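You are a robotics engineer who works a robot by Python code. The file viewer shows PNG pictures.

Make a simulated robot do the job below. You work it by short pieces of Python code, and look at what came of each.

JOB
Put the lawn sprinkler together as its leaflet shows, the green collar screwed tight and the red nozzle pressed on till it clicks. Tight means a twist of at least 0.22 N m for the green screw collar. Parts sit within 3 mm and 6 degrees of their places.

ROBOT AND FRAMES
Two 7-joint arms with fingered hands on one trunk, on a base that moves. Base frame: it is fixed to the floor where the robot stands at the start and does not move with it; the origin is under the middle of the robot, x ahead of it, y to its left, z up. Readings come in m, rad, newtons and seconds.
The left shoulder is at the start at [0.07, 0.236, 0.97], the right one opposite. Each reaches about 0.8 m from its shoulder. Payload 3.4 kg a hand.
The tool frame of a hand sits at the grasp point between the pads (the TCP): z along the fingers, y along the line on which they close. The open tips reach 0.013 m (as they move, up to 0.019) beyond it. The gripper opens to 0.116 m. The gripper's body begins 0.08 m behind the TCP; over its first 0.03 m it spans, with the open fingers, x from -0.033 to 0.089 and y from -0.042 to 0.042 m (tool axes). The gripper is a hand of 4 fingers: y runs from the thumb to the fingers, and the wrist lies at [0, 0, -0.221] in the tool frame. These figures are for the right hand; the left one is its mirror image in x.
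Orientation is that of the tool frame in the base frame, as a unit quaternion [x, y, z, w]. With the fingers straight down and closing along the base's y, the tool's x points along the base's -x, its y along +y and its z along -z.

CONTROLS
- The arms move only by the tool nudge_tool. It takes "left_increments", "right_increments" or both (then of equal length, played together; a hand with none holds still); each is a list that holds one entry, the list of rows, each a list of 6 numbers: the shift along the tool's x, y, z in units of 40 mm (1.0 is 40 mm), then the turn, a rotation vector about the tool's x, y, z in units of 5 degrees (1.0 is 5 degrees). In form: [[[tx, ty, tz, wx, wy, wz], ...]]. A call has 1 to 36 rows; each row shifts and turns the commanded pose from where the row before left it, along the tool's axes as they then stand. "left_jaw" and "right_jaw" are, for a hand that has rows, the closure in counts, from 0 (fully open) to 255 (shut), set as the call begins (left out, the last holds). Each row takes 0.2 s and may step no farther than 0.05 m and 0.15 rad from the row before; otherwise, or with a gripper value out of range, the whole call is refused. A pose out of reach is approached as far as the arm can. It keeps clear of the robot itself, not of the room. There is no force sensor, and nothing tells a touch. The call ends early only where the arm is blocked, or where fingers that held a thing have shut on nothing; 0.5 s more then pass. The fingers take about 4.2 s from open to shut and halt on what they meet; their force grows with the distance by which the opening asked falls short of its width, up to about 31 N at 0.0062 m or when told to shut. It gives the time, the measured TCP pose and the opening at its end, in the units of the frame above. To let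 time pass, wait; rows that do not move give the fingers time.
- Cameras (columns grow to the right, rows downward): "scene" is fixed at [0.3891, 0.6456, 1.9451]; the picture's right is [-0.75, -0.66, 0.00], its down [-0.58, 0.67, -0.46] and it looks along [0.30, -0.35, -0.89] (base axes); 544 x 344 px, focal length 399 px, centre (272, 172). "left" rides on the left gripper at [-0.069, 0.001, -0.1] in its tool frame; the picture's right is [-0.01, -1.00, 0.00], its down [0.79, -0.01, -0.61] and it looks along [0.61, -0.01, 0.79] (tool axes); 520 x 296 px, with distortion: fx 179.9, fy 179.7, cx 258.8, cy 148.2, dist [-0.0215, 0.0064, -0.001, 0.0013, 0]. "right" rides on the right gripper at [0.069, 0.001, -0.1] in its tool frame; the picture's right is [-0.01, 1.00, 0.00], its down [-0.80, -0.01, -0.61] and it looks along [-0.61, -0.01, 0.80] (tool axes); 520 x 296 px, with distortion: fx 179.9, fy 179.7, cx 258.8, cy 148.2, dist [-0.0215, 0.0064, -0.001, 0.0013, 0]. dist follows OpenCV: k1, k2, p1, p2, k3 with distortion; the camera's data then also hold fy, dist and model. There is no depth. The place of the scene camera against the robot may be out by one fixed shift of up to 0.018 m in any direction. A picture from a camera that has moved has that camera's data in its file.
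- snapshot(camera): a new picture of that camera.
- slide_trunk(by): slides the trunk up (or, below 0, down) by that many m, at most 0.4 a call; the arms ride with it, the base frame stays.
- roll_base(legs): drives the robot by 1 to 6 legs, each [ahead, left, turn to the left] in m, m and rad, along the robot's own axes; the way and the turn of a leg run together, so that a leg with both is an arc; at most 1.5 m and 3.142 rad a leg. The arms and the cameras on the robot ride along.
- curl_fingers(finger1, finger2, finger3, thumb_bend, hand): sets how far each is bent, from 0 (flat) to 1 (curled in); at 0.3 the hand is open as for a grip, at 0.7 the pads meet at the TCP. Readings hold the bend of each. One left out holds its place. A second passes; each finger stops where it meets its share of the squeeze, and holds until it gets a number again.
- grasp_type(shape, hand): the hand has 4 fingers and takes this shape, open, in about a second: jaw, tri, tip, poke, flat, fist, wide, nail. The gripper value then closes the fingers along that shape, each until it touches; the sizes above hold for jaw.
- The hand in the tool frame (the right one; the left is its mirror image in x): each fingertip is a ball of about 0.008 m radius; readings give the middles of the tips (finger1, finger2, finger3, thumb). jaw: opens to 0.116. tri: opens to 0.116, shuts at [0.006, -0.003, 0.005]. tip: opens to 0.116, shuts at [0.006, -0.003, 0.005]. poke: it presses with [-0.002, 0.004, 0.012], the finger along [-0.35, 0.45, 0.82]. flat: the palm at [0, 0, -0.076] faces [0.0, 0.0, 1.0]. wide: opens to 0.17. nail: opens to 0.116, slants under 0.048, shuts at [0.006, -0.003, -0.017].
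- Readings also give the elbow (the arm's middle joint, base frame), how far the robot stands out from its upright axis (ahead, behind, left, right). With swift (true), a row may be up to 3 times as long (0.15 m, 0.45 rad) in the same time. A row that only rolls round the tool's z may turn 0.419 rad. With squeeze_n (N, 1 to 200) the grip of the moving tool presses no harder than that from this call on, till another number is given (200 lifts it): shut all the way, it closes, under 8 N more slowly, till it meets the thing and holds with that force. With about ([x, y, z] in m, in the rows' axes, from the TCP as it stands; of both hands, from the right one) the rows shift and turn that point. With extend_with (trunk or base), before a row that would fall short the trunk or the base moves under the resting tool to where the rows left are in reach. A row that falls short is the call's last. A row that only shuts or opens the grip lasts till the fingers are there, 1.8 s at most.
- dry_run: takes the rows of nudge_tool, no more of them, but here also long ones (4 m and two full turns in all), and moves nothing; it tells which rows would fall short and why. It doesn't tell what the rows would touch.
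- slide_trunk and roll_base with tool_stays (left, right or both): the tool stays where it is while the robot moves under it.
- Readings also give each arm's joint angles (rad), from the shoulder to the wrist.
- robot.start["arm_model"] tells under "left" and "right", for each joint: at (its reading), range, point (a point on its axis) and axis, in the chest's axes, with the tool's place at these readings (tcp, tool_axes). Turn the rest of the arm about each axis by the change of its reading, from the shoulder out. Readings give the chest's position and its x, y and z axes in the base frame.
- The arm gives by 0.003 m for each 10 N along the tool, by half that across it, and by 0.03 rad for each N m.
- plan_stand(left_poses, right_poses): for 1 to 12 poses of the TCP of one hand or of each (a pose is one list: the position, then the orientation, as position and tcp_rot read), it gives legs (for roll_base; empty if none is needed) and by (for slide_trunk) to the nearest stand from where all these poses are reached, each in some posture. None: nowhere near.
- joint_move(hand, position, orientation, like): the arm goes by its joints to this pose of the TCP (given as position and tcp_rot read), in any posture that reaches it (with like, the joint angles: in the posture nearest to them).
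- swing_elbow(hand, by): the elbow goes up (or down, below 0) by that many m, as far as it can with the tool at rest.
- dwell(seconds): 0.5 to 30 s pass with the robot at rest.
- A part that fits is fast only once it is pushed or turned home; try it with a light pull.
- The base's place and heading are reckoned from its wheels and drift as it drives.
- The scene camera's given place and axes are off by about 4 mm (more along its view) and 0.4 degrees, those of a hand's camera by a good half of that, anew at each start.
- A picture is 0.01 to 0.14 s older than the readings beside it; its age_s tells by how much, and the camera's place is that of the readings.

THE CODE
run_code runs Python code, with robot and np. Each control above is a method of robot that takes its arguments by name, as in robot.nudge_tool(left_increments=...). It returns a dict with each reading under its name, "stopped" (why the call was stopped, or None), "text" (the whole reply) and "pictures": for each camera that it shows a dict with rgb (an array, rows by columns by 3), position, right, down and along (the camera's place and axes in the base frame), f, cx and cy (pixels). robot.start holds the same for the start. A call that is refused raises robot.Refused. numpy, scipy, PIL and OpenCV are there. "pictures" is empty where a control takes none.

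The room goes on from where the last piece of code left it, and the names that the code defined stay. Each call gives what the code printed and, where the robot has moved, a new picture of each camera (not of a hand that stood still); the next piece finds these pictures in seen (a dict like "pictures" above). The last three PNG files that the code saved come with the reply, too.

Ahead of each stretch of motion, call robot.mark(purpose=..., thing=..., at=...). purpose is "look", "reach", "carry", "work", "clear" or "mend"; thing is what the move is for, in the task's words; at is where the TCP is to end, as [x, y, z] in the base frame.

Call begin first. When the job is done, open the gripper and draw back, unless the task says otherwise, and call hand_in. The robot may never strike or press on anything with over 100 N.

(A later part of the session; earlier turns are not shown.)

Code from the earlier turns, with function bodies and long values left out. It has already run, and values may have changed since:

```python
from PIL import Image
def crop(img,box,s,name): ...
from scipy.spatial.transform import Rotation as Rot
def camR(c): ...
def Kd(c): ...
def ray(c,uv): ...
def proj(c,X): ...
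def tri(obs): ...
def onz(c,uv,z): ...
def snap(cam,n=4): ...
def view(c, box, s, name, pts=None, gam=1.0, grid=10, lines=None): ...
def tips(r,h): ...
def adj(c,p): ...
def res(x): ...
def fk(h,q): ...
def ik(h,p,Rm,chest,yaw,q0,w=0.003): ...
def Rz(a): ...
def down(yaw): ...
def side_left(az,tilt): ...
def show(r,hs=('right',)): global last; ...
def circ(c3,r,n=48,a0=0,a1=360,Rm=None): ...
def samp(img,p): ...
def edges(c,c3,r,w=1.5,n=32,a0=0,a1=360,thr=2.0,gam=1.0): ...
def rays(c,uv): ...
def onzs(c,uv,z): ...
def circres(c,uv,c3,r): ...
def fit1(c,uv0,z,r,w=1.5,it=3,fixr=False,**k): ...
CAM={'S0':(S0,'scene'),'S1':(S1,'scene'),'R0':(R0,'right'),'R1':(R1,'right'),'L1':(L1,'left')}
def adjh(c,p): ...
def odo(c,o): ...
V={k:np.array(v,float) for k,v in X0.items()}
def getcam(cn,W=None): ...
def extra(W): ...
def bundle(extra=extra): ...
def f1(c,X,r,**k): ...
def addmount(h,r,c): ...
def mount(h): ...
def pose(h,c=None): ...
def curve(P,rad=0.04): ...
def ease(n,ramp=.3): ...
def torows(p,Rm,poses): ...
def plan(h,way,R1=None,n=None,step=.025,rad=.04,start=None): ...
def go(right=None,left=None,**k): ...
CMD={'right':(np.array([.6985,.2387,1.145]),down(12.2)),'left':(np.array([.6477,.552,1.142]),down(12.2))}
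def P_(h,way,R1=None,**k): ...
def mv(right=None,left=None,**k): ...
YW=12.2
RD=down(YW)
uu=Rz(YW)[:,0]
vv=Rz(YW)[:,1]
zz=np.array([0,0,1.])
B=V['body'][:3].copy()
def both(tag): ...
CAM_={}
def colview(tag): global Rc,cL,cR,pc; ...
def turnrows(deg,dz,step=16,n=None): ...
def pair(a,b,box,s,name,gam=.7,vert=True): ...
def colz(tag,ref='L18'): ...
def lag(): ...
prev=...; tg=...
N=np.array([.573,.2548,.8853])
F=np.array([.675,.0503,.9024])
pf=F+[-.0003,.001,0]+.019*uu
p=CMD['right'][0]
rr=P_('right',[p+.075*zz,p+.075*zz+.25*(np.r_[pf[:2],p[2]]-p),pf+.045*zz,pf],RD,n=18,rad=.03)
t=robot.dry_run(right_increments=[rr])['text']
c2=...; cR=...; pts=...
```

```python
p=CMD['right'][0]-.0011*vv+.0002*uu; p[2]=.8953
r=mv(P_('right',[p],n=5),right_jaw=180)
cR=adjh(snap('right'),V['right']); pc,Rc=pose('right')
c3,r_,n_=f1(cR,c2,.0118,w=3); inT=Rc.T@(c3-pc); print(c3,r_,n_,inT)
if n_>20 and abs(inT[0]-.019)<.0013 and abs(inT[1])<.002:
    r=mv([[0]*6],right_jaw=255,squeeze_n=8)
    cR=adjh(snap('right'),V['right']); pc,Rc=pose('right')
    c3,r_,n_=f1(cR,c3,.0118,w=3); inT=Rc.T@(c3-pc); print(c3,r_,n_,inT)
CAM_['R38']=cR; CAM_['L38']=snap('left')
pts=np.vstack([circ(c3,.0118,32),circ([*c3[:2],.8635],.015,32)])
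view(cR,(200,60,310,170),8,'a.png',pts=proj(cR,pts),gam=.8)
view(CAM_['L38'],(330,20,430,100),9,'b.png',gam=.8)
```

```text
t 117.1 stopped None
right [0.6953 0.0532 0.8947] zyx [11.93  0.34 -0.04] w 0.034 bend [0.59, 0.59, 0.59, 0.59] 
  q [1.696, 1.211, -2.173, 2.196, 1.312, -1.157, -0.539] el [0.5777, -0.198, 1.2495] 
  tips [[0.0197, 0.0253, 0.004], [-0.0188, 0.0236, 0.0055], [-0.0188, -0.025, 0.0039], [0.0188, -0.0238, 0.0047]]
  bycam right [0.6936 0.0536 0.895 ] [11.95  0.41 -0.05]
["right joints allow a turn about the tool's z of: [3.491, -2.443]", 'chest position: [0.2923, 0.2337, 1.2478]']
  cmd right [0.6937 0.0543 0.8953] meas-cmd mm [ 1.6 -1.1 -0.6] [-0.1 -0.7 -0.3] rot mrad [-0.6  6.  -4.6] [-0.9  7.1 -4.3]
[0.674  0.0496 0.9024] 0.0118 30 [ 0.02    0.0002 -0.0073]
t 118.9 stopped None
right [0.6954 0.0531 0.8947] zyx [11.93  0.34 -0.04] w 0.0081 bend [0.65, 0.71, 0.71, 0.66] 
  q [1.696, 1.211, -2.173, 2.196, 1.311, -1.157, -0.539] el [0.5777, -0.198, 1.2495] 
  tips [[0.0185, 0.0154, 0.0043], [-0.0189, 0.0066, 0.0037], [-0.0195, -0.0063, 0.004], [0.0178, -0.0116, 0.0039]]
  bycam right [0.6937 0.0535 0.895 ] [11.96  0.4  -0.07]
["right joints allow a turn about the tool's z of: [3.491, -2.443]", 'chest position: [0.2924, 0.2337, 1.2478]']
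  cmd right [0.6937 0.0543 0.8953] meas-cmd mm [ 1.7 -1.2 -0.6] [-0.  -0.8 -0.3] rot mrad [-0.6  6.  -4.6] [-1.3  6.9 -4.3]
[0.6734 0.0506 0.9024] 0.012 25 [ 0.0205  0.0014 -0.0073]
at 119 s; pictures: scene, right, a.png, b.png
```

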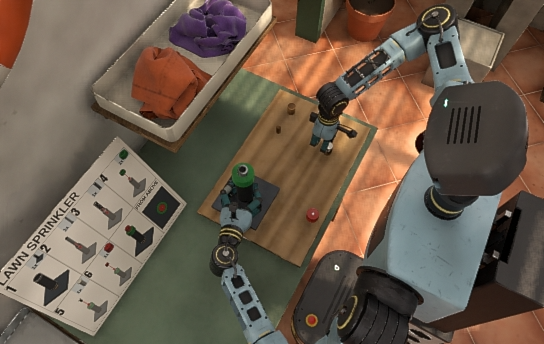

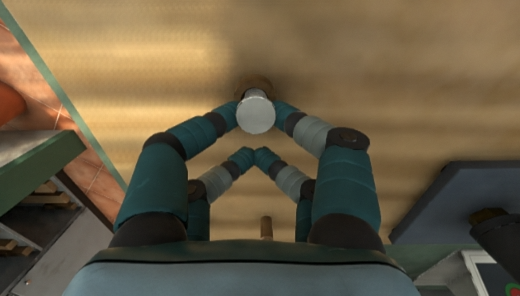

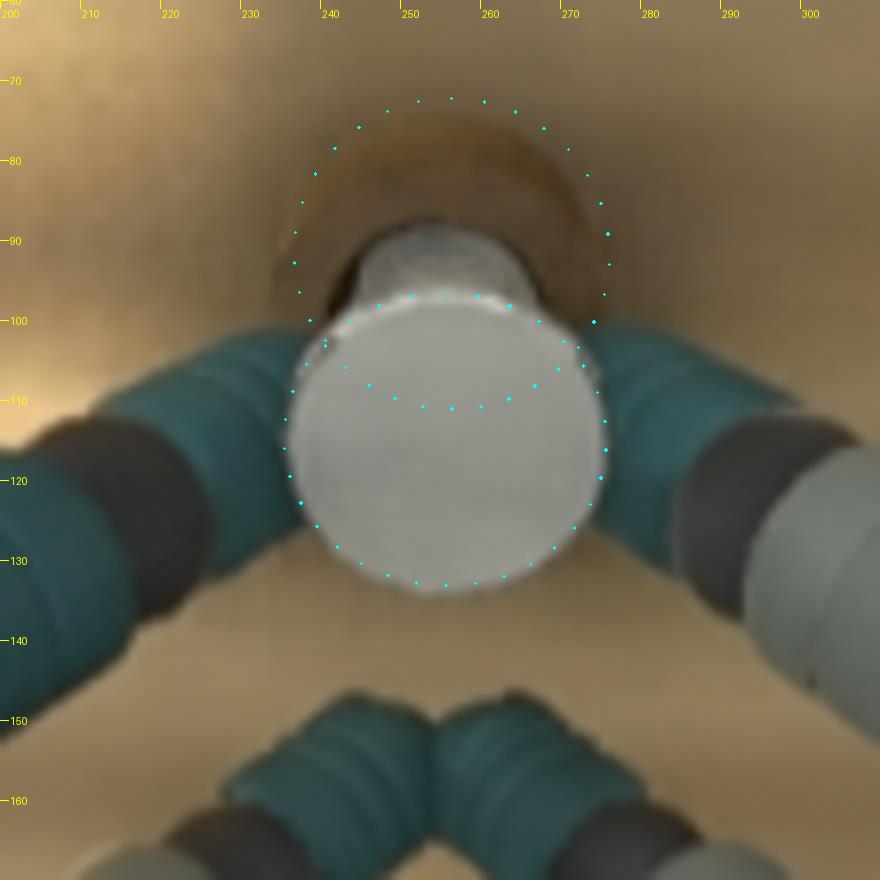

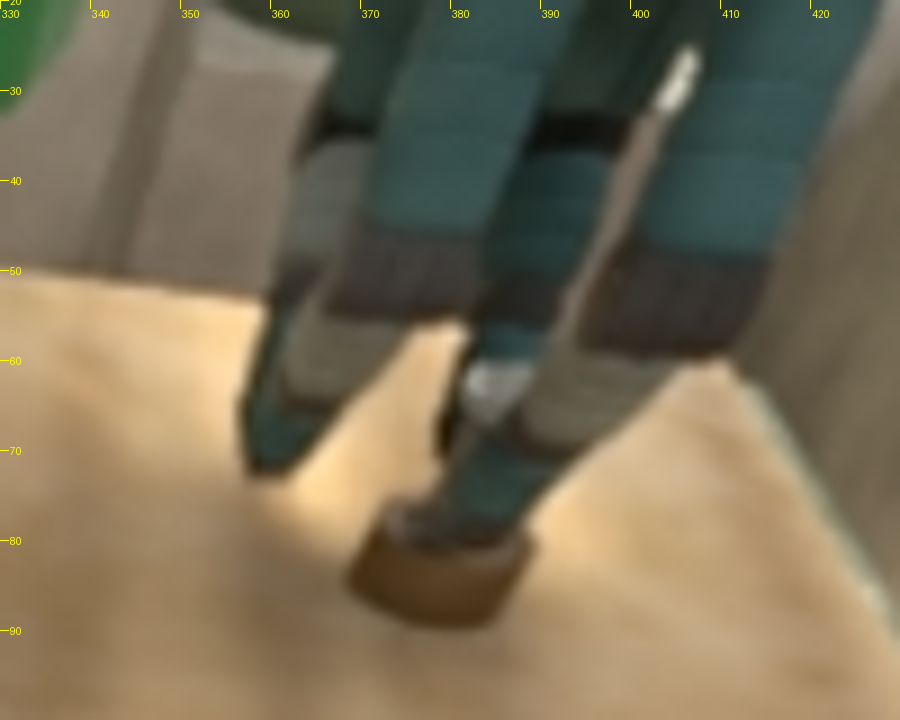

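```python
AX=np.array([.7557,.3402,0])
po=AX+1.094*zz+.02*uu-.0012*vv
robot.mark(purpose='carry',thing='white filter',at=(po-.022*zz).tolist())
p=CMD['right'][0]
r=mv(P_('right',[p+.075*zz,po+.3*(np.r_[p[:2],po[2]]-po)+.022*zz,po+.02*zz,po],n=18,rad=.04))
cR=adjh(snap('right'),V['right']); pc,Rc=pose('right'); CAM_['R39']=cR; r39=last
c3,r_,n_=f1(cR,pc+Rc@np.array([.0205,.0014,-.0073]),.0118,w=3); inT=Rc.T@(c3-pc); print(c3,r_,n_,inT)
pts=np.vstack([circ(c3,.0118,32),circ(c3-.039*zz,.0078,24),circ([*B[:2],1.0555],.0129,24),circ([*B[:2],1.0372],.029,32)])
view(cR,(205,45,305,145),10,'a.png',gam=.8)
view(cR,(205,45,305,145),10,'b.png',pts=proj(cR,pts),gam=.8)
view(snap('scene'),(215,135,275,195),12,'c.png',gam=.8)
```

```text
t 123.6 stopped None
right [0.7753 0.3419 1.093 ] zyx [12.4   0.23 -0.02] w 0.0076 bend [0.65, 0.71, 0.71, 0.67] 
  q [1.861, 0.183, -1.751, 1.323, 1.878, -1.522, -0.466] el [0.6689, 0.0543, 1.323] 
  tips [[0.0185, 0.0154, 0.0043], [-0.0189, 0.0066, 0.0037], [-0.0195, -0.0063, 0.004], [0.0178, -0.0116, 0.0039]]
  bycam right [0.7741 0.3424 1.0939] [12.44  0.2   0.03]
["right joints allow a turn about the tool's z of: [3.84, -2.443]", 'chest position: [0.2923, 0.2344, 1.25]']
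  cmd right [0.7755 0.3433 1.094 ] meas-cmd mm [-0.2 -1.4 -1. ] [-1.4 -0.8 -0.1] rot mrad [-0.4  4.   3.5] [0.6 3.6 4.1]
[0.7538 0.3394 1.1013] 0.0121 28 [ 0.0205  0.0015 -0.0073]
at 124 s; pictures: scene, right, a.png, b.png, c.png
```

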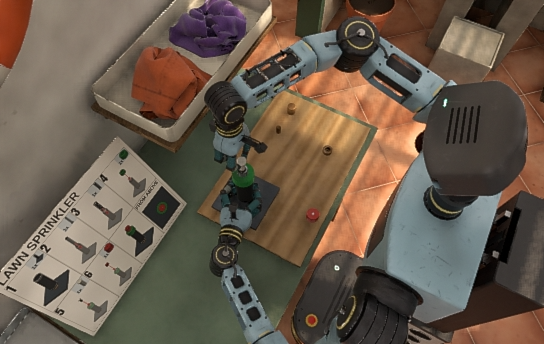

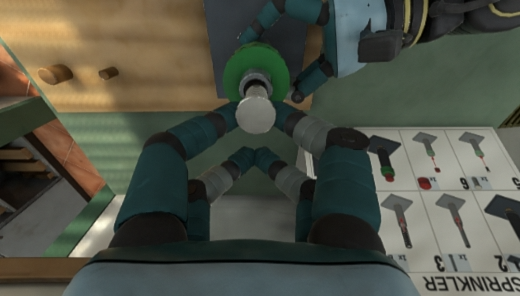

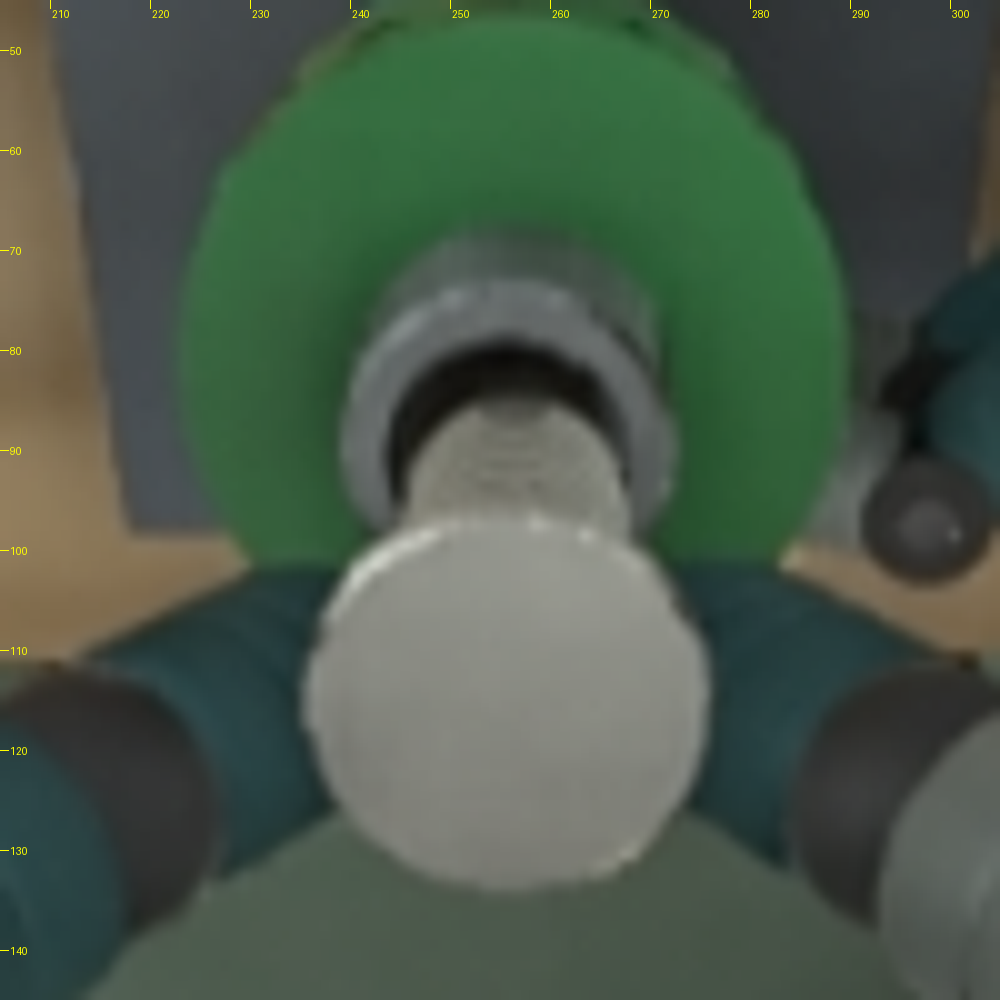

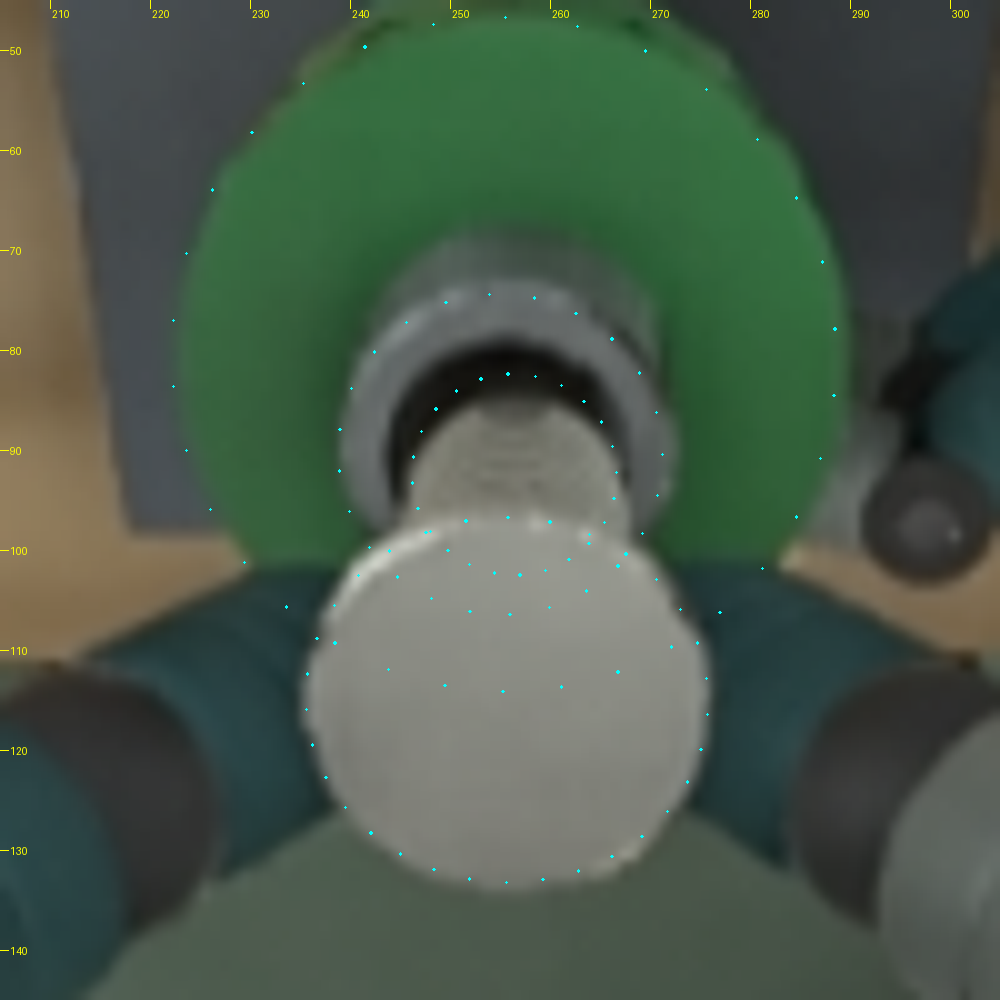

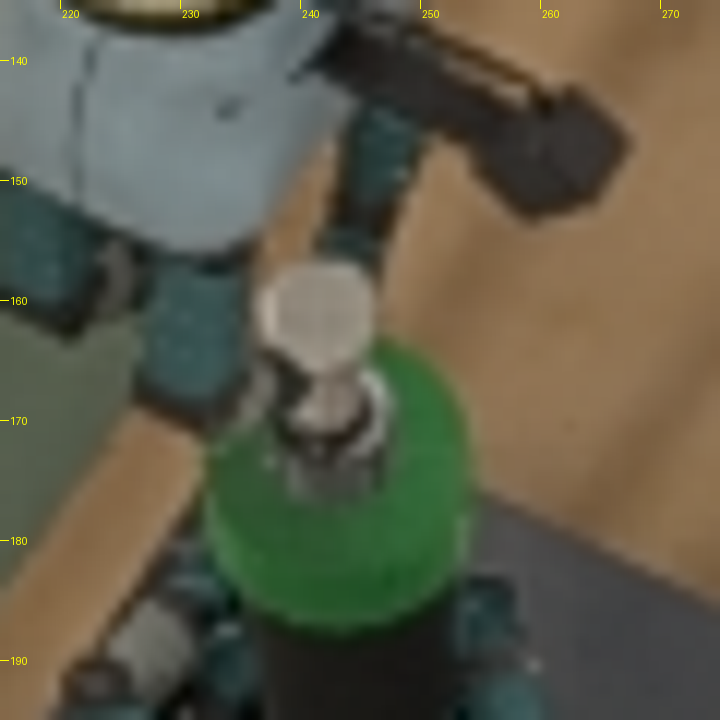

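```python
print('bore',f1(cR,np.r_[B[:2],1.0555],.009,w=2,a0=100,a1=285),'shank',f1(cR,c3-.039*zz+.0015*uu,.0078,w=1.5,a0=115,a1=270),'collar',f1(cR,np.r_[B[:2],1.0372],.029,w=2,a0=70,a1=310))
p=CMD['right'][0]-.0008*uu-.0005*vv
r=mv(P_('right',[p-.003*zz,p-.013*zz],n=5,rad=.002))
cR=adjh(snap('right'),V['right']); pc,Rc=pose('right'); CAM_['R40']=cR
c4,r_,n_=f1(cR,pc+Rc@np.array([.0205,.0014,-.0073]),.0118,w=3); inT=Rc.T@(c4-pc); print(c4,r_,n_,inT)
if n_>18 and np.linalg.norm(inT[:2]-[.0205,.0015])<.0005:
    r=mv(P_('right',[p-.022*zz],n=3)); CAM_['R40']=adjh(snap('right'),V['right'])
pair('R39','R40',(215,55,295,145),8,'a.png',vert=False)
view(snap('scene'),(215,135,275,195),12,'c.png',gam=.8)
```

```text
bore (array([0.7548, 0.3387, 1.0555]), np.float64(0.0092), 27) shank (array([0.7561, 0.34  , 1.0623]), np.float64(0.0083), 32) collar (array([0.7553, 0.3394, 1.0372]), np.float64(0.0293), 28)
t 125.0 stopped None
right [0.7743 0.3419 1.0805] zyx [12.4   0.23 -0.02] w 0.0076 bend [0.65, 0.71, 0.71, 0.67] 
  q [1.84, 0.188, -1.759, 1.34, 1.859, -1.501, -0.457] el [0.6699, 0.0519, 1.3181] 
  tips [[0.0185, 0.0154, 0.0043], [-0.0189, 0.0066, 0.0037], [-0.0195, -0.0063, 0.004], [0.0178, -0.0116, 0.0039]]
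  bycam right [0.7738 0.3415 1.0811] [12.35  0.18 -0.05]
["right joints allow a turn about the tool's z of: [3.84, -2.443]", 'chest position: [0.2923, 0.2345, 1.25]']
  cmd right [0.7748 0.3426 1.081 ] meas-cmd mm [-0.5 -0.7 -0.5] [-1.  -1.1  0.1] rot mrad [-0.4  4.   3.5] [-0.9  3.1  2.6]
[0.7534 0.3384 1.0884] 0.0121 22 [ 0.0206  0.0014 -0.0073]
t 126.0 stopped None
right [0.7748 0.3391 1.0719] zyx [12.4   0.23 -0.02] w 0.0076 bend [0.65, 0.71, 0.71, 0.67] 
  q [1.822, 0.192, -1.766, 1.346, 1.847, -1.487, -0.456] el [0.6723, 0.0492, 1.3128] 
  tips [[0.0185, 0.0154, 0.0043], [-0.0189, 0.0066, 0.0037], [-0.0195, -0.0063, 0.004], [0.0178, -0.0116, 0.0039]]
  bycam right [0.7744 0.3409 1.0719] [12.41  0.2   0.05]
["right joints allow a turn about the tool's z of: [3.84, -2.443]", 'chest position: [0.2923, 0.2345, 1.25]']
  cmd right [0.7748 0.3426 1.072 ] meas-cmd mm [-0.  -3.5 -0.1] [-0.5 -1.7 -0.1] rot mrad [-0.4  4.   3.5] [0.9 3.5 3.6]
at 126 s; pictures: scene, right, a.png, c.png
```

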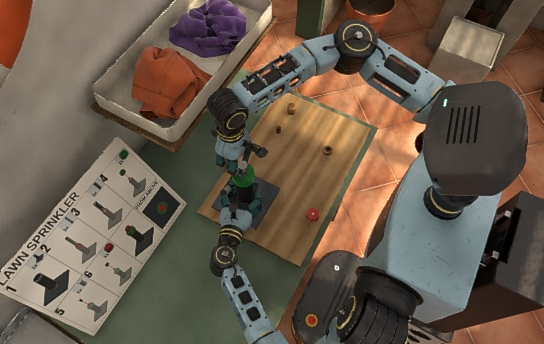

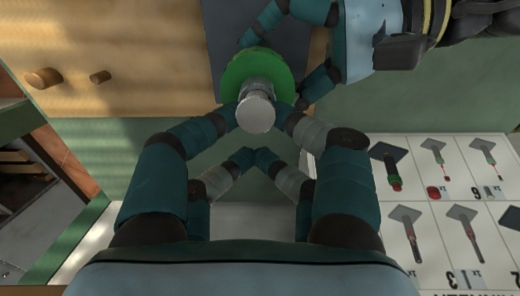

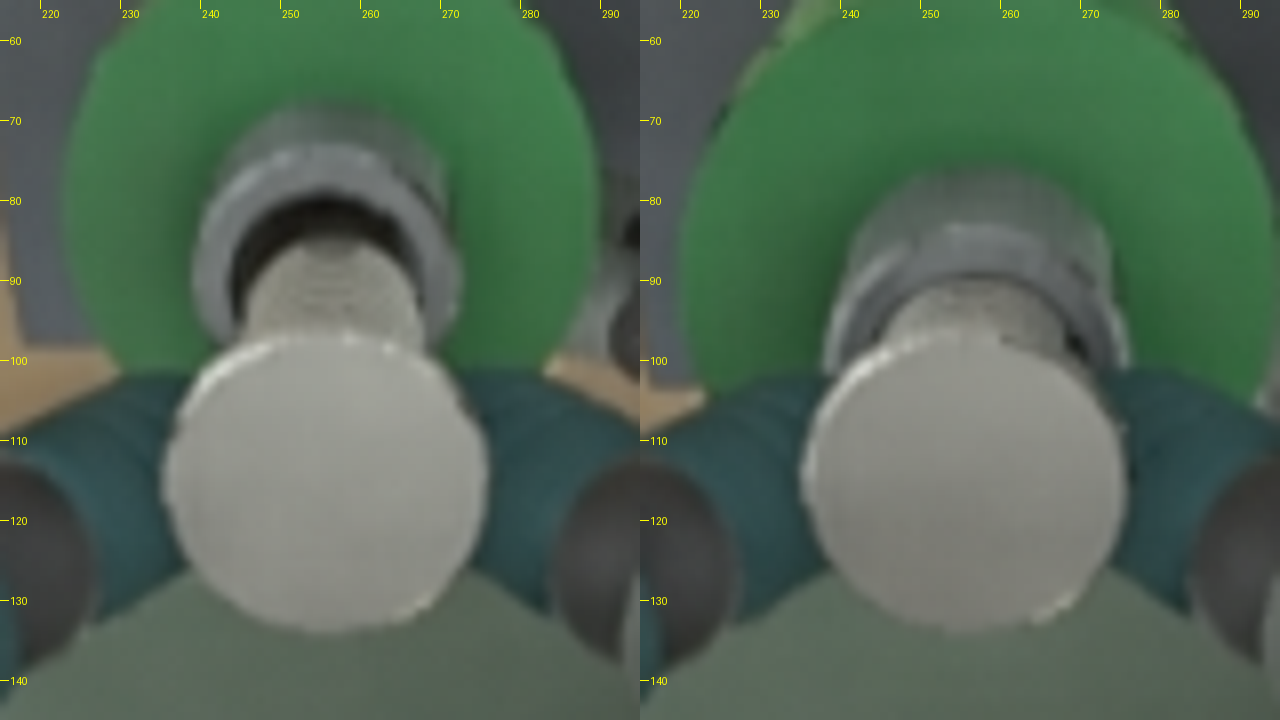

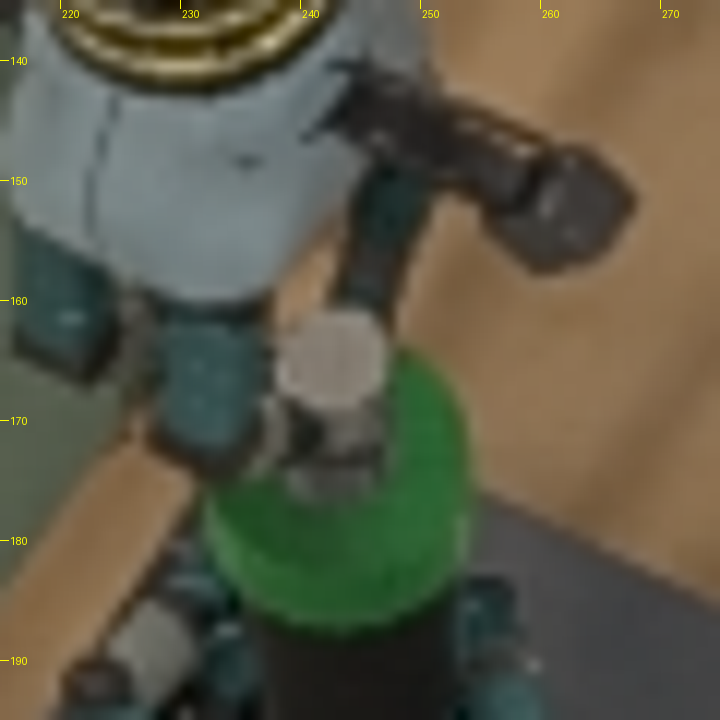

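```python
robot.mark(purpose='clear',thing='white filter',at=(CMD['right'][0]+.02*zz).tolist())
r=mv([[0]*6],right_jaw=160)
cR=adjh(snap('right'),V['right']); pc,Rc=pose('right'); CAM_['R41']=cR
print(f1(cR,np.r_[B[:2],1.058],.0118,w=3))
pts=np.vstack([circ([*B[:2],1.058],.012,24),circ([*B[:2],1.0372],.029,32)])
view(cR,(205,45,305,145),9,'b.png',pts=proj(cR,pts),gam=.8)
view(snap('scene'),(215,135,275,195),12,'c.png',gam=.8)
```

```text
t 127.1 stopped None
right [0.7748 0.3392 1.0719] zyx [12.4   0.23 -0.02] w 0.0435 bend [0.55, 0.56, 0.56, 0.55] 
  q [1.822, 0.192, -1.766, 1.346, 1.845, -1.485, -0.456] el [0.6723, 0.0492, 1.3128] 
  tips [[0.0191, 0.0296, 0.0047], [-0.0195, 0.0295, 0.0041], [-0.019, -0.0282, 0.0035], [0.0177, -0.03, 0.0045]]
  bycam right [0.7744 0.3409 1.0718] [12.41  0.19  0.07]
["right joints allow a turn about the tool's z of: [3.84, -2.443]", 'chest position: [0.2923, 0.2345, 1.25]']
  cmd right [0.7748 0.3426 1.072 ] meas-cmd mm [-0.  -3.4 -0.1] [-0.4 -1.7 -0.2] rot mrad [-0.4  4.   3.5] [1.3 3.3 3.6]
(array([0.7563, 0.3387, 1.058 ]), np.float64(0.0119), 26)
at 127 s; pictures: scene, right, b.png, c.png
```

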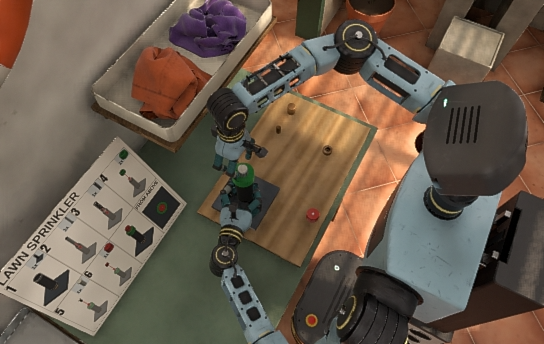

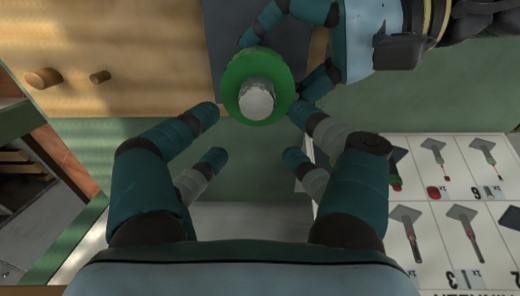

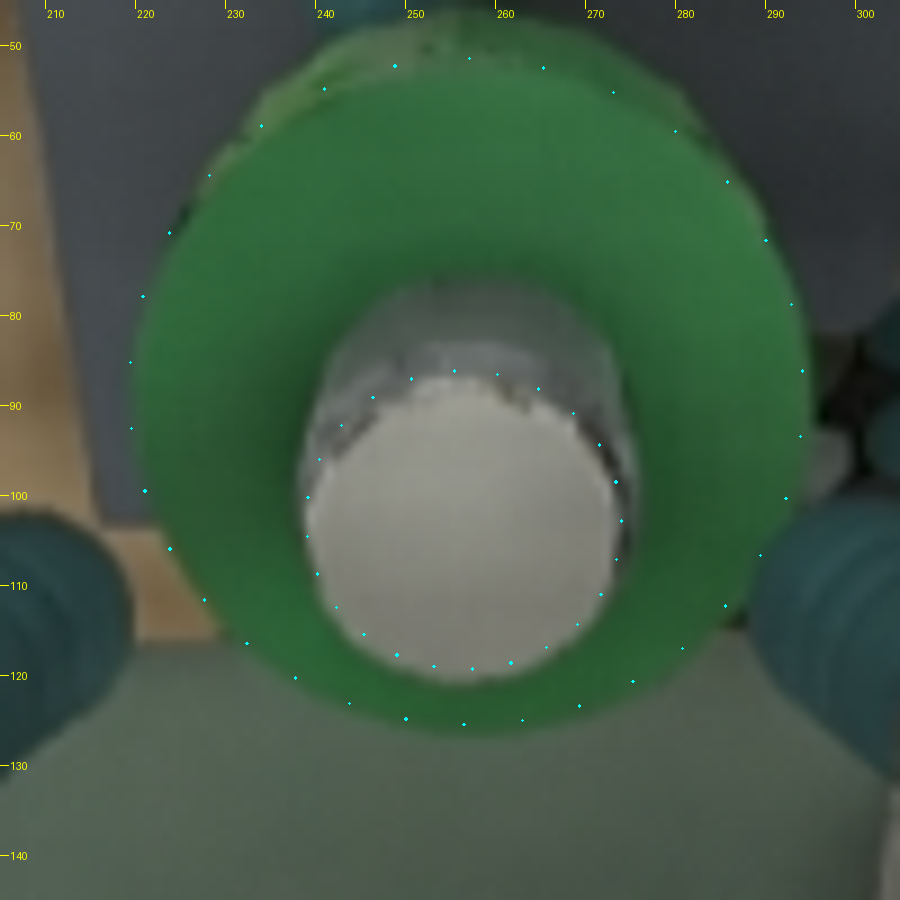

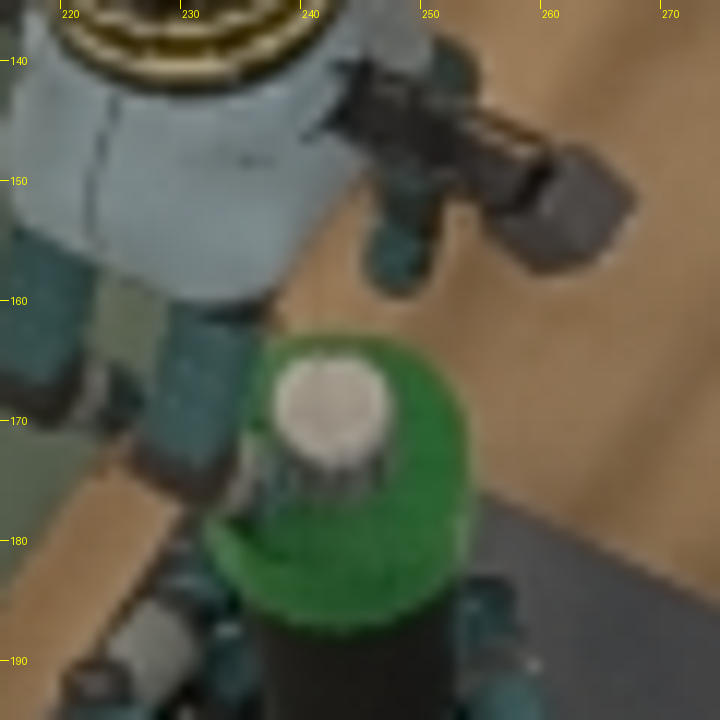

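```python
cS=adj(snap('scene'),V['scene']); print('nozzle',f1(cS,V['nozzle']-[0,0,.003],.019,a0=-150,a1=30))
N=np.array([.5726,.2545,.8862]); pn=N+[0,.001,0]; pn[2]=.92
robot.mark(purpose='reach',thing='red nozzle',at=[float(pn[0]),float(pn[1]),.881])
p=CMD['right'][0]
rr=P_('right',[p+.028*zz,p+.028*zz+.5*(np.r_[pn[:2],p[2]]-p),pn+.10*zz,pn],RD,n=15,rad=.04)
t=robot.dry_run(right_increments=[rr+[[0,0,1,0,0,0]]])['text']; print(t)
if t.startswith('every'):
    r=mv(rr)
    cR=adjh(snap('right'),V['right']); pc,Rc=pose('right')
    try:
        c2,r_,n_=f1(cR,N,.018,w=3,a0=-90,a1=115); inT=Rc.T@(c2-pc); print(c2,r_,n_,inT)
    except Exception as e: print(e); c2=N
    pts=np.vstack([circ(c2,.018,32),circ([*c2[:2],.8635],.018,32),c2])
    view(cR,(200,60,310,160),9,'a.png',pts=proj(cR,pts),gam=.8)
    cL=adjh(snap('left'),V['left']); view(cL,(400,100,520,240),7,'b.png',pts=proj(cL,pts))
```

```text
nozzle (array([0.5732, 0.2544, 0.8853]), np.float64(0.0179), 32)
every row is in reach
right fingertips at the last pose, as now bent (base frame): [[0.547, 0.279, 0.875], [0.585, 0.286, 0.876], [0.597, 0.23, 0.876], [0.561, 0.221, 0.876]]
t 130.5 stopped None
right [0.5719 0.2534 0.9214] zyx [12.4   0.23 -0.02] w 0.0444 bend [0.55, 0.55, 0.55, 0.54] 
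  q [1.731, 0.363, -2.077, 2.241, 1.405, -1.126, 0.302] el [0.6796, 0.0025, 1.2794] 
  tips [[0.0191, 0.0296, 0.0047], [-0.0195, 0.0295, 0.0041], [-0.0194, -0.0294, 0.0041], [0.0177, -0.03, 0.0045]]
  bycam right [0.572  0.2531 0.921 ] [12.41  0.3  -0.02]
["right joints allow a turn about the tool's z of: [2.793, -3.316]", 'chest position: [0.2919, 0.2342, 1.2498]']
  cmd right [0.5726 0.2555 0.92  ] meas-cmd mm [-0.7 -2.1  1.4] [-0.6 -2.4  1. ] rot mrad [-0.4  4.   3.5] [-0.3  5.3  3.7]
[0.5721 0.2526 0.8862] 0.0184 30 [-0.0002 -0.0005  0.0348]
at 130 s; pictures: scene, right, a.png, b.png
```

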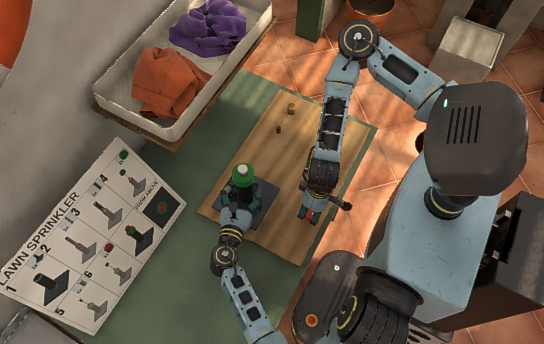

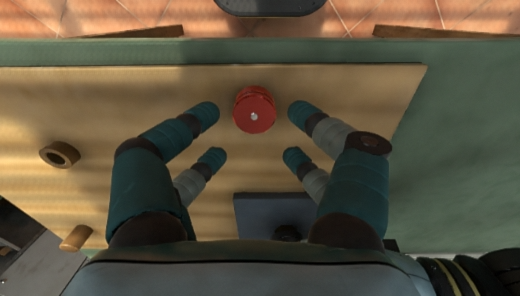

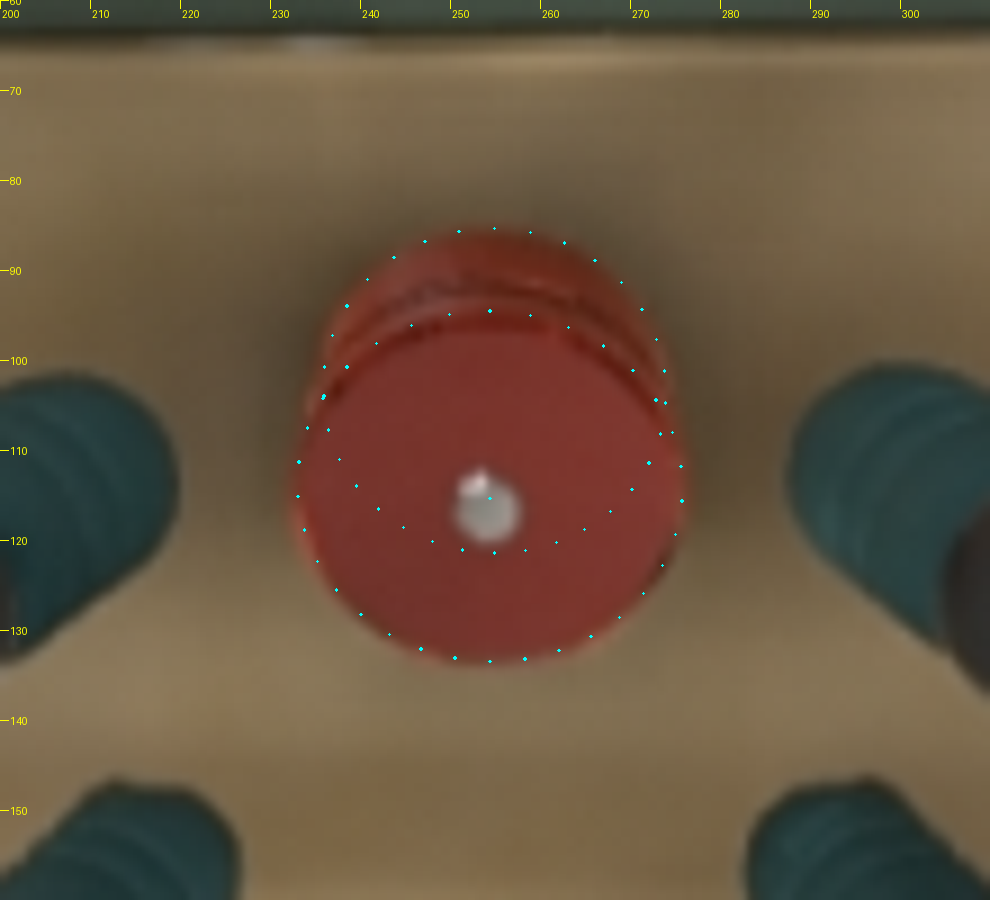

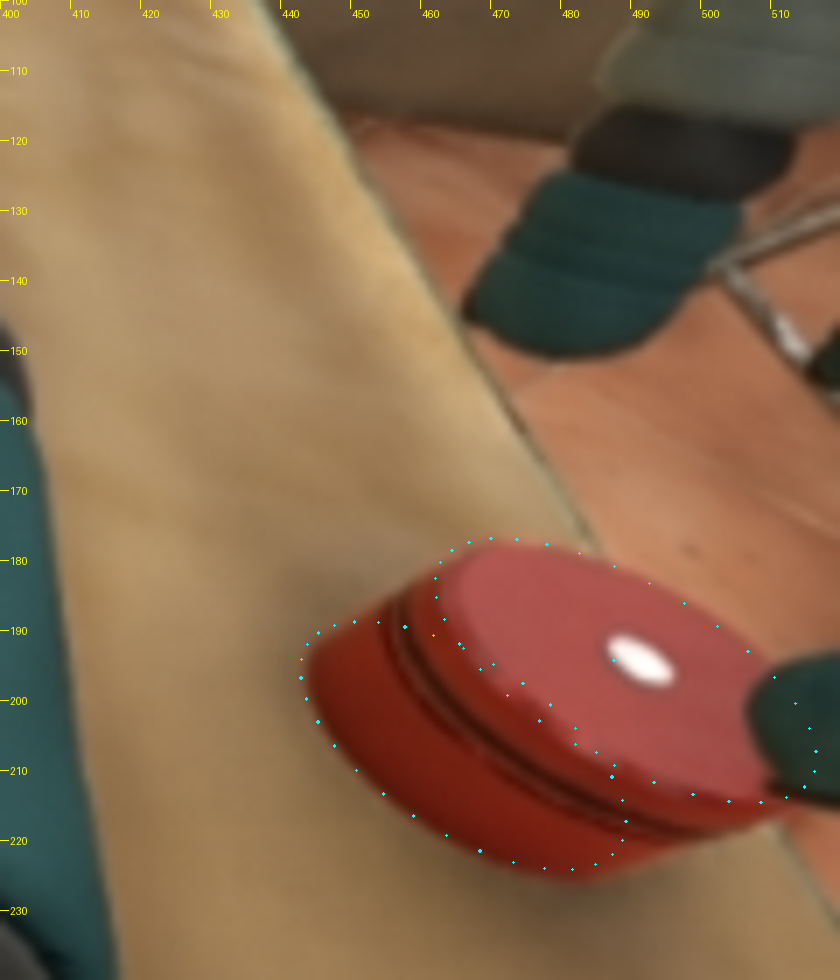

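```python
p=CMD['right'][0]-.0007*vv+.0003*uu; p[2]=.8803
r=mv(P_('right',[p],n=5),right_jaw=175)
r=mv([[0]*6],right_jaw=255,squeeze_n=25)
cR=adjh(snap('right'),V['right']); pc,Rc=pose('right'); CAM_['R43']=cR
def dot(c,guess,w=7):
    x,y=int(guess[0]),int(guess[1]); a=c['rgb'][y-w:y+w+1,x-w:x+w+1]; m=np.clip(a[...,1]/a[...,0]-.65,0,.2)*(a[...,1]>70)
    yy,xx=np.mgrid[y-w:y+w+1,x-w:x+w+1]; return np.array([(m*xx).sum(),(m*yy).sum()])/m.sum()+.5
d43=dot(cR,proj(cR,c2+.002*zz)[0]); c3=onz(cR,d43,.8882); print(d43,Rc.T@(c3-pc))
pts=np.vstack([circ(c3-.002*zz,.0182,32),circ([*c3[:2],.8635],.0182,32),c3])
view(cR,(200,75,310,185),8,'a.png',pts=proj(cR,pts),gam=.8)
cL=adjh(snap('left'),V['left']); view(cL,(400,120,520,250),7,'b.png',pts=proj(cL,pts))
```

```text
t 131.8 stopped None
right [0.5728 0.2534 0.8809] zyx [12.4   0.23 -0.02] w 0.0357 bend [0.57, 0.57, 0.57, 0.58] 
  q [1.642, 0.33, -2.149, 2.173, 1.292, -1.08, 0.321] el [0.6827, 0.0084, 1.2542] 
  tips [[0.0186, 0.0261, 0.0053], [-0.0186, 0.0266, 0.0036], [-0.0187, -0.0256, 0.0061], [0.0177, -0.0262, 0.0052]]
  bycam right [0.5739 0.2527 0.8803] [12.44  0.25 -0.1 ]
["right joints allow a turn about the tool's z of: [2.793, -3.316]", 'chest position: [0.2919, 0.2342, 1.2498]']
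  cmd right [0.573  0.2549 0.8803] meas-cmd mm [-0.2 -1.5  0.6] [ 0.8 -2.2  0. ] rot mrad [-0.4  4.   3.5] [-1.7  4.3  4.3]
t 133.4 stopped None
right [0.5727 0.2533 0.8809] zyx [12.4   0.23 -0.02] w 0.0171 bend [0.68, 0.66, 0.66, 0.66] 
  q [1.641, 0.33, -2.149, 2.175, 1.292, -1.079, 0.321] el [0.6827, 0.0084, 1.2542] 
  tips [[0.0191, 0.0103, 0.0032], [-0.0188, 0.0152, 0.0026], [-0.0189, -0.0145, 0.0036], [0.0201, -0.0098, 0.0013]]
  bycam right [0.5736 0.2526 0.8803] [12.44  0.25 -0.06]
["right joints allow a turn about the tool's z of: [2.793, -3.316]", 'chest position: [0.2918, 0.2342, 1.2498]']
  cmd right [0.573  0.2549 0.8803] meas-cmd mm [-0.3 -1.6  0.6] [ 0.6 -2.2  0. ] rot mrad [-0.4  4.   3.5] [-1.   4.4  4.2]
[253.9346 149.0628] [-0.0034 -0.0001 -0.0079]
at 133 s; pictures: scene, right, a.png, b.png
```

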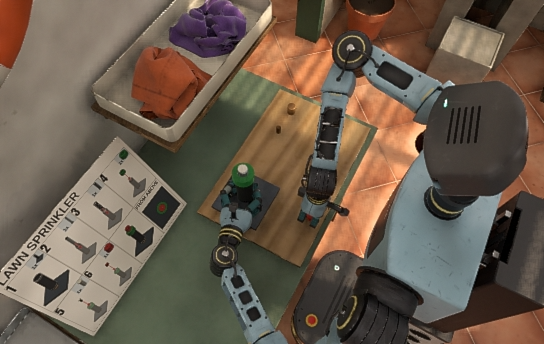

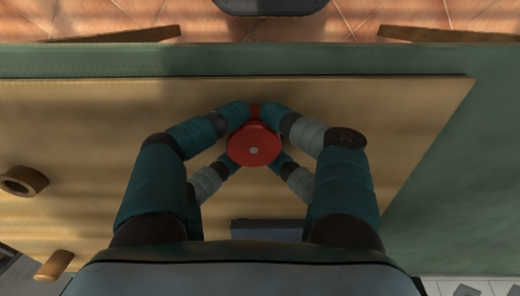

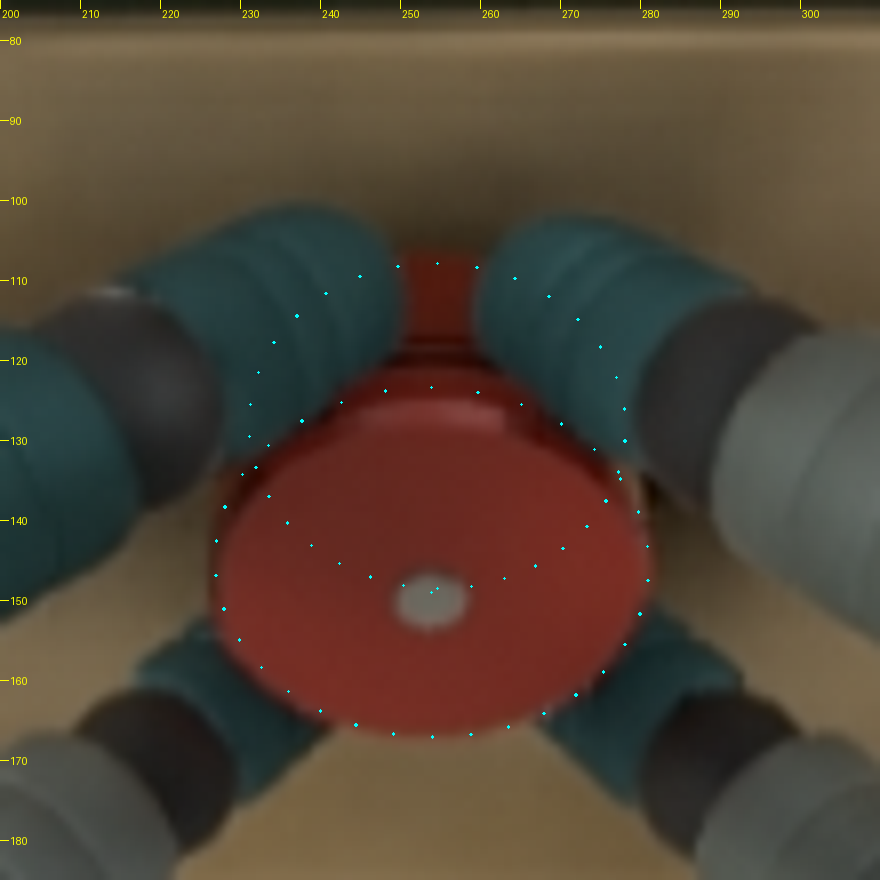

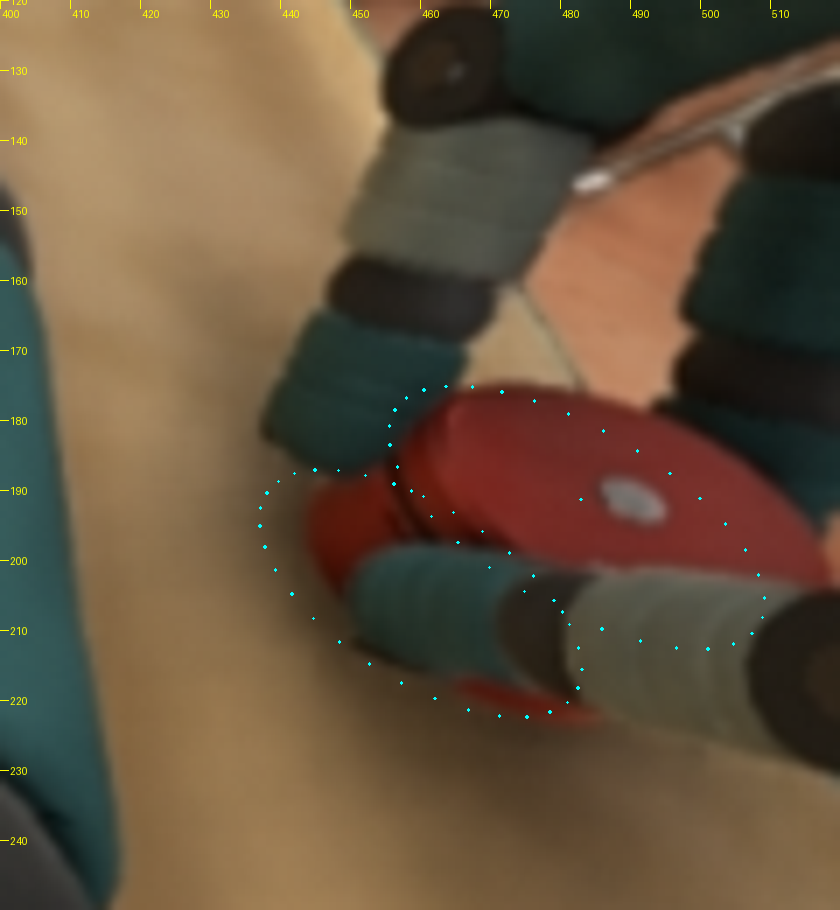

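```python
# dot before the grasp (z known from the two views), and the left camera's bias there
dot0=c2+np.array([0,0,.0022])+.0004*uu
bias=np.array([491.5,194.2])-proj(cL,dot0)[0]; print('bias',bias)
d1,e=tri([(cR,(253.9,150.2)),(cL,np.array([490.3,191.5])-bias)]); print('dot moved',(d1-dot0)@Rz(YW),e,'in tool',Rc.T@(d1-pc))
for tilt in(0,2,4,6,8):
    Rt=Rot.from_rotvec(vv*np.radians(tilt)).as_matrix()
    b=proj(cR,circ(d1-Rt@zz*.0249,.0182,90,Rm=Rt)); t=proj(cR,circ(d1-Rt@zz*.0022,.0182,90,Rm=Rt)); bl=proj(cL,circ(d1-Rt@zz*.0249,.0182,90,Rm=Rt))-proj(cL,circ(dot0-zz*.0249,.0182,90)).min(0)
    print(tilt,'bottom near row',b[:,1].min().round(1),'top rows',t[:,1].min().round(1),t[:,1].max().round(1),'w',np.ptp(t[:,0]).round(1),'left: dx of bottom',bl.min(0))
view(cR,(215,95,295,175),12,'a.png',gam=.6)
```

```text
bias [1.8113 1.1802]
dot moved [ 0.0031 -0.0002  0.0029] [np.float64(5.789339739026243e-05), np.float64(5.789339739028343e-05)] in tool [-0.0019  0.     -0.0109]
0 bottom near row 107.7 top rows 123.7 168.4 w 55.6 left: dx of bottom [-1.4071 -2.3365]
2 bottom near row 107.0 top rows 124.1 167.7 w 55.7 left: dx of bottom [-0.866  -2.0258]
4 bottom near row 106.2 top rows 124.6 167.0 w 55.7 left: dx of bottom [-0.2797 -1.7396]
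6 bottom near row 105.6 top rows 125.1 166.3 w 55.8 left: dx of bottom [ 0.3511 -1.4772]
8 bottom near row 104.9 top rows 125.6 165.5 w 55.8 left: dx of bottom [ 1.0257 -1.2288]
at 133 s; pictures: a.png
```

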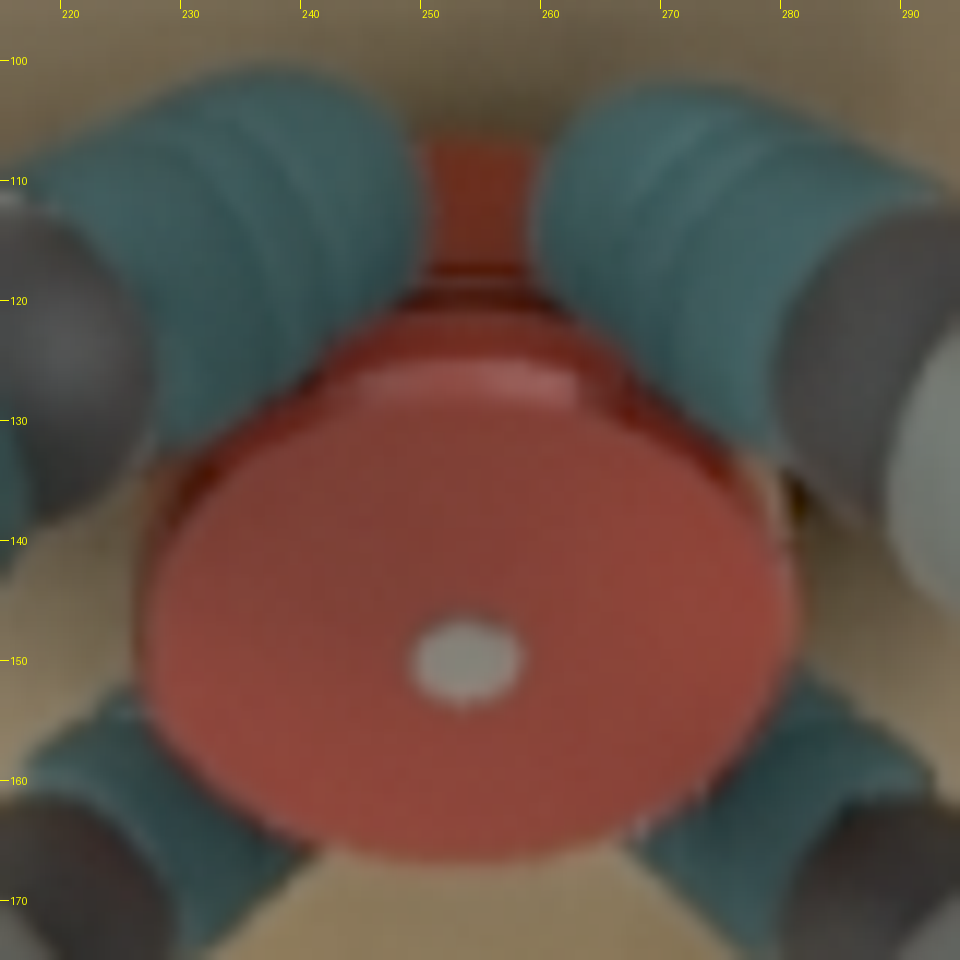

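```python
RN=Rot.from_rotvec(vv*np.radians(-4.5)).as_matrix()@RD
nb=np.array([.0001,0,.0139])
AX=np.array([.7553,.3406,0])
po=AX+1.066*zz-RN@nb
robot.mark(purpose='carry',thing='red nozzle',at=(po-.02*zz).tolist())
p=CMD['right'][0]
rr=P_('right',[p+.12*zz,po+.5*(np.r_[p[:2],po[2]]-po)+.022*zz,po+.02*zz,po],RN,n=15,rad=.04)
t=robot.dry_run(right_increments=[rr])['text']; print(t)
if t.startswith('every'):
    r=mv(rr)
    cR=adjh(snap('right'),V['right']); pc,Rc=pose('right'); CAM_['R44']=cR
    print('nozzle bottom',pc+Rc@nb)
    pts=np.vstack([circ([*B[:2],1.058],.012,24),circ([*B[:2],1.0555],.0129,24),circ([*B[:2],1.0372],.0137,24),circ([*B[:2],1.0372],.029,32)])
    view(cR,(200,60,310,175),9,'b.png',pts=proj(cR,pts),gam=.7)
    pair('R43','R44',(215,65,295,175),8,'a.png',vert=False)
    view(snap('scene'),(215,135,275,195),12,'c.png',gam=.8)
```

```text
every row is in reach
right fingertips at the last pose, as now bent (base frame): [[0.734, 0.345, 1.075], [0.77, 0.357, 1.078], [0.776, 0.329, 1.077], [0.737, 0.325, 1.077]]
t 136.8 stopped None
right [0.754  0.3385 1.079 ] zyx [12.56 -3.83  0.88] w 0.0165 bend [0.68, 0.66, 0.66, 0.66] 
  q [1.88, 0.243, -1.773, 1.524, 1.808, -1.44, -0.332] el [0.6677, 0.0366, 1.3236] 
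  tips [[0.0191, 0.0103, 0.0032], [-0.0182, 0.0133, 0.0039], [-0.0189, -0.0145, 0.0036], [0.0208, -0.009, 0.0017]]
  bycam right [0.754  0.3389 1.0802] [12.57 -3.86  0.94]
["right joints allow a turn about the tool's z of: [3.84, -2.618]", 'chest position: [0.2934, 0.2352, 1.2495]']
  cmd right [0.7543 0.3404 1.0799] meas-cmd mm [-0.3 -1.9 -0.9] [-0.3 -1.5  0.3] rot mrad [-1.6  9.9  5.8] [-0.6  9.4  5.9]
nozzle bottom [0.7548 0.3391 1.0663]
at 137 s; pictures: scene, right, b.png, a.png, c.png
```

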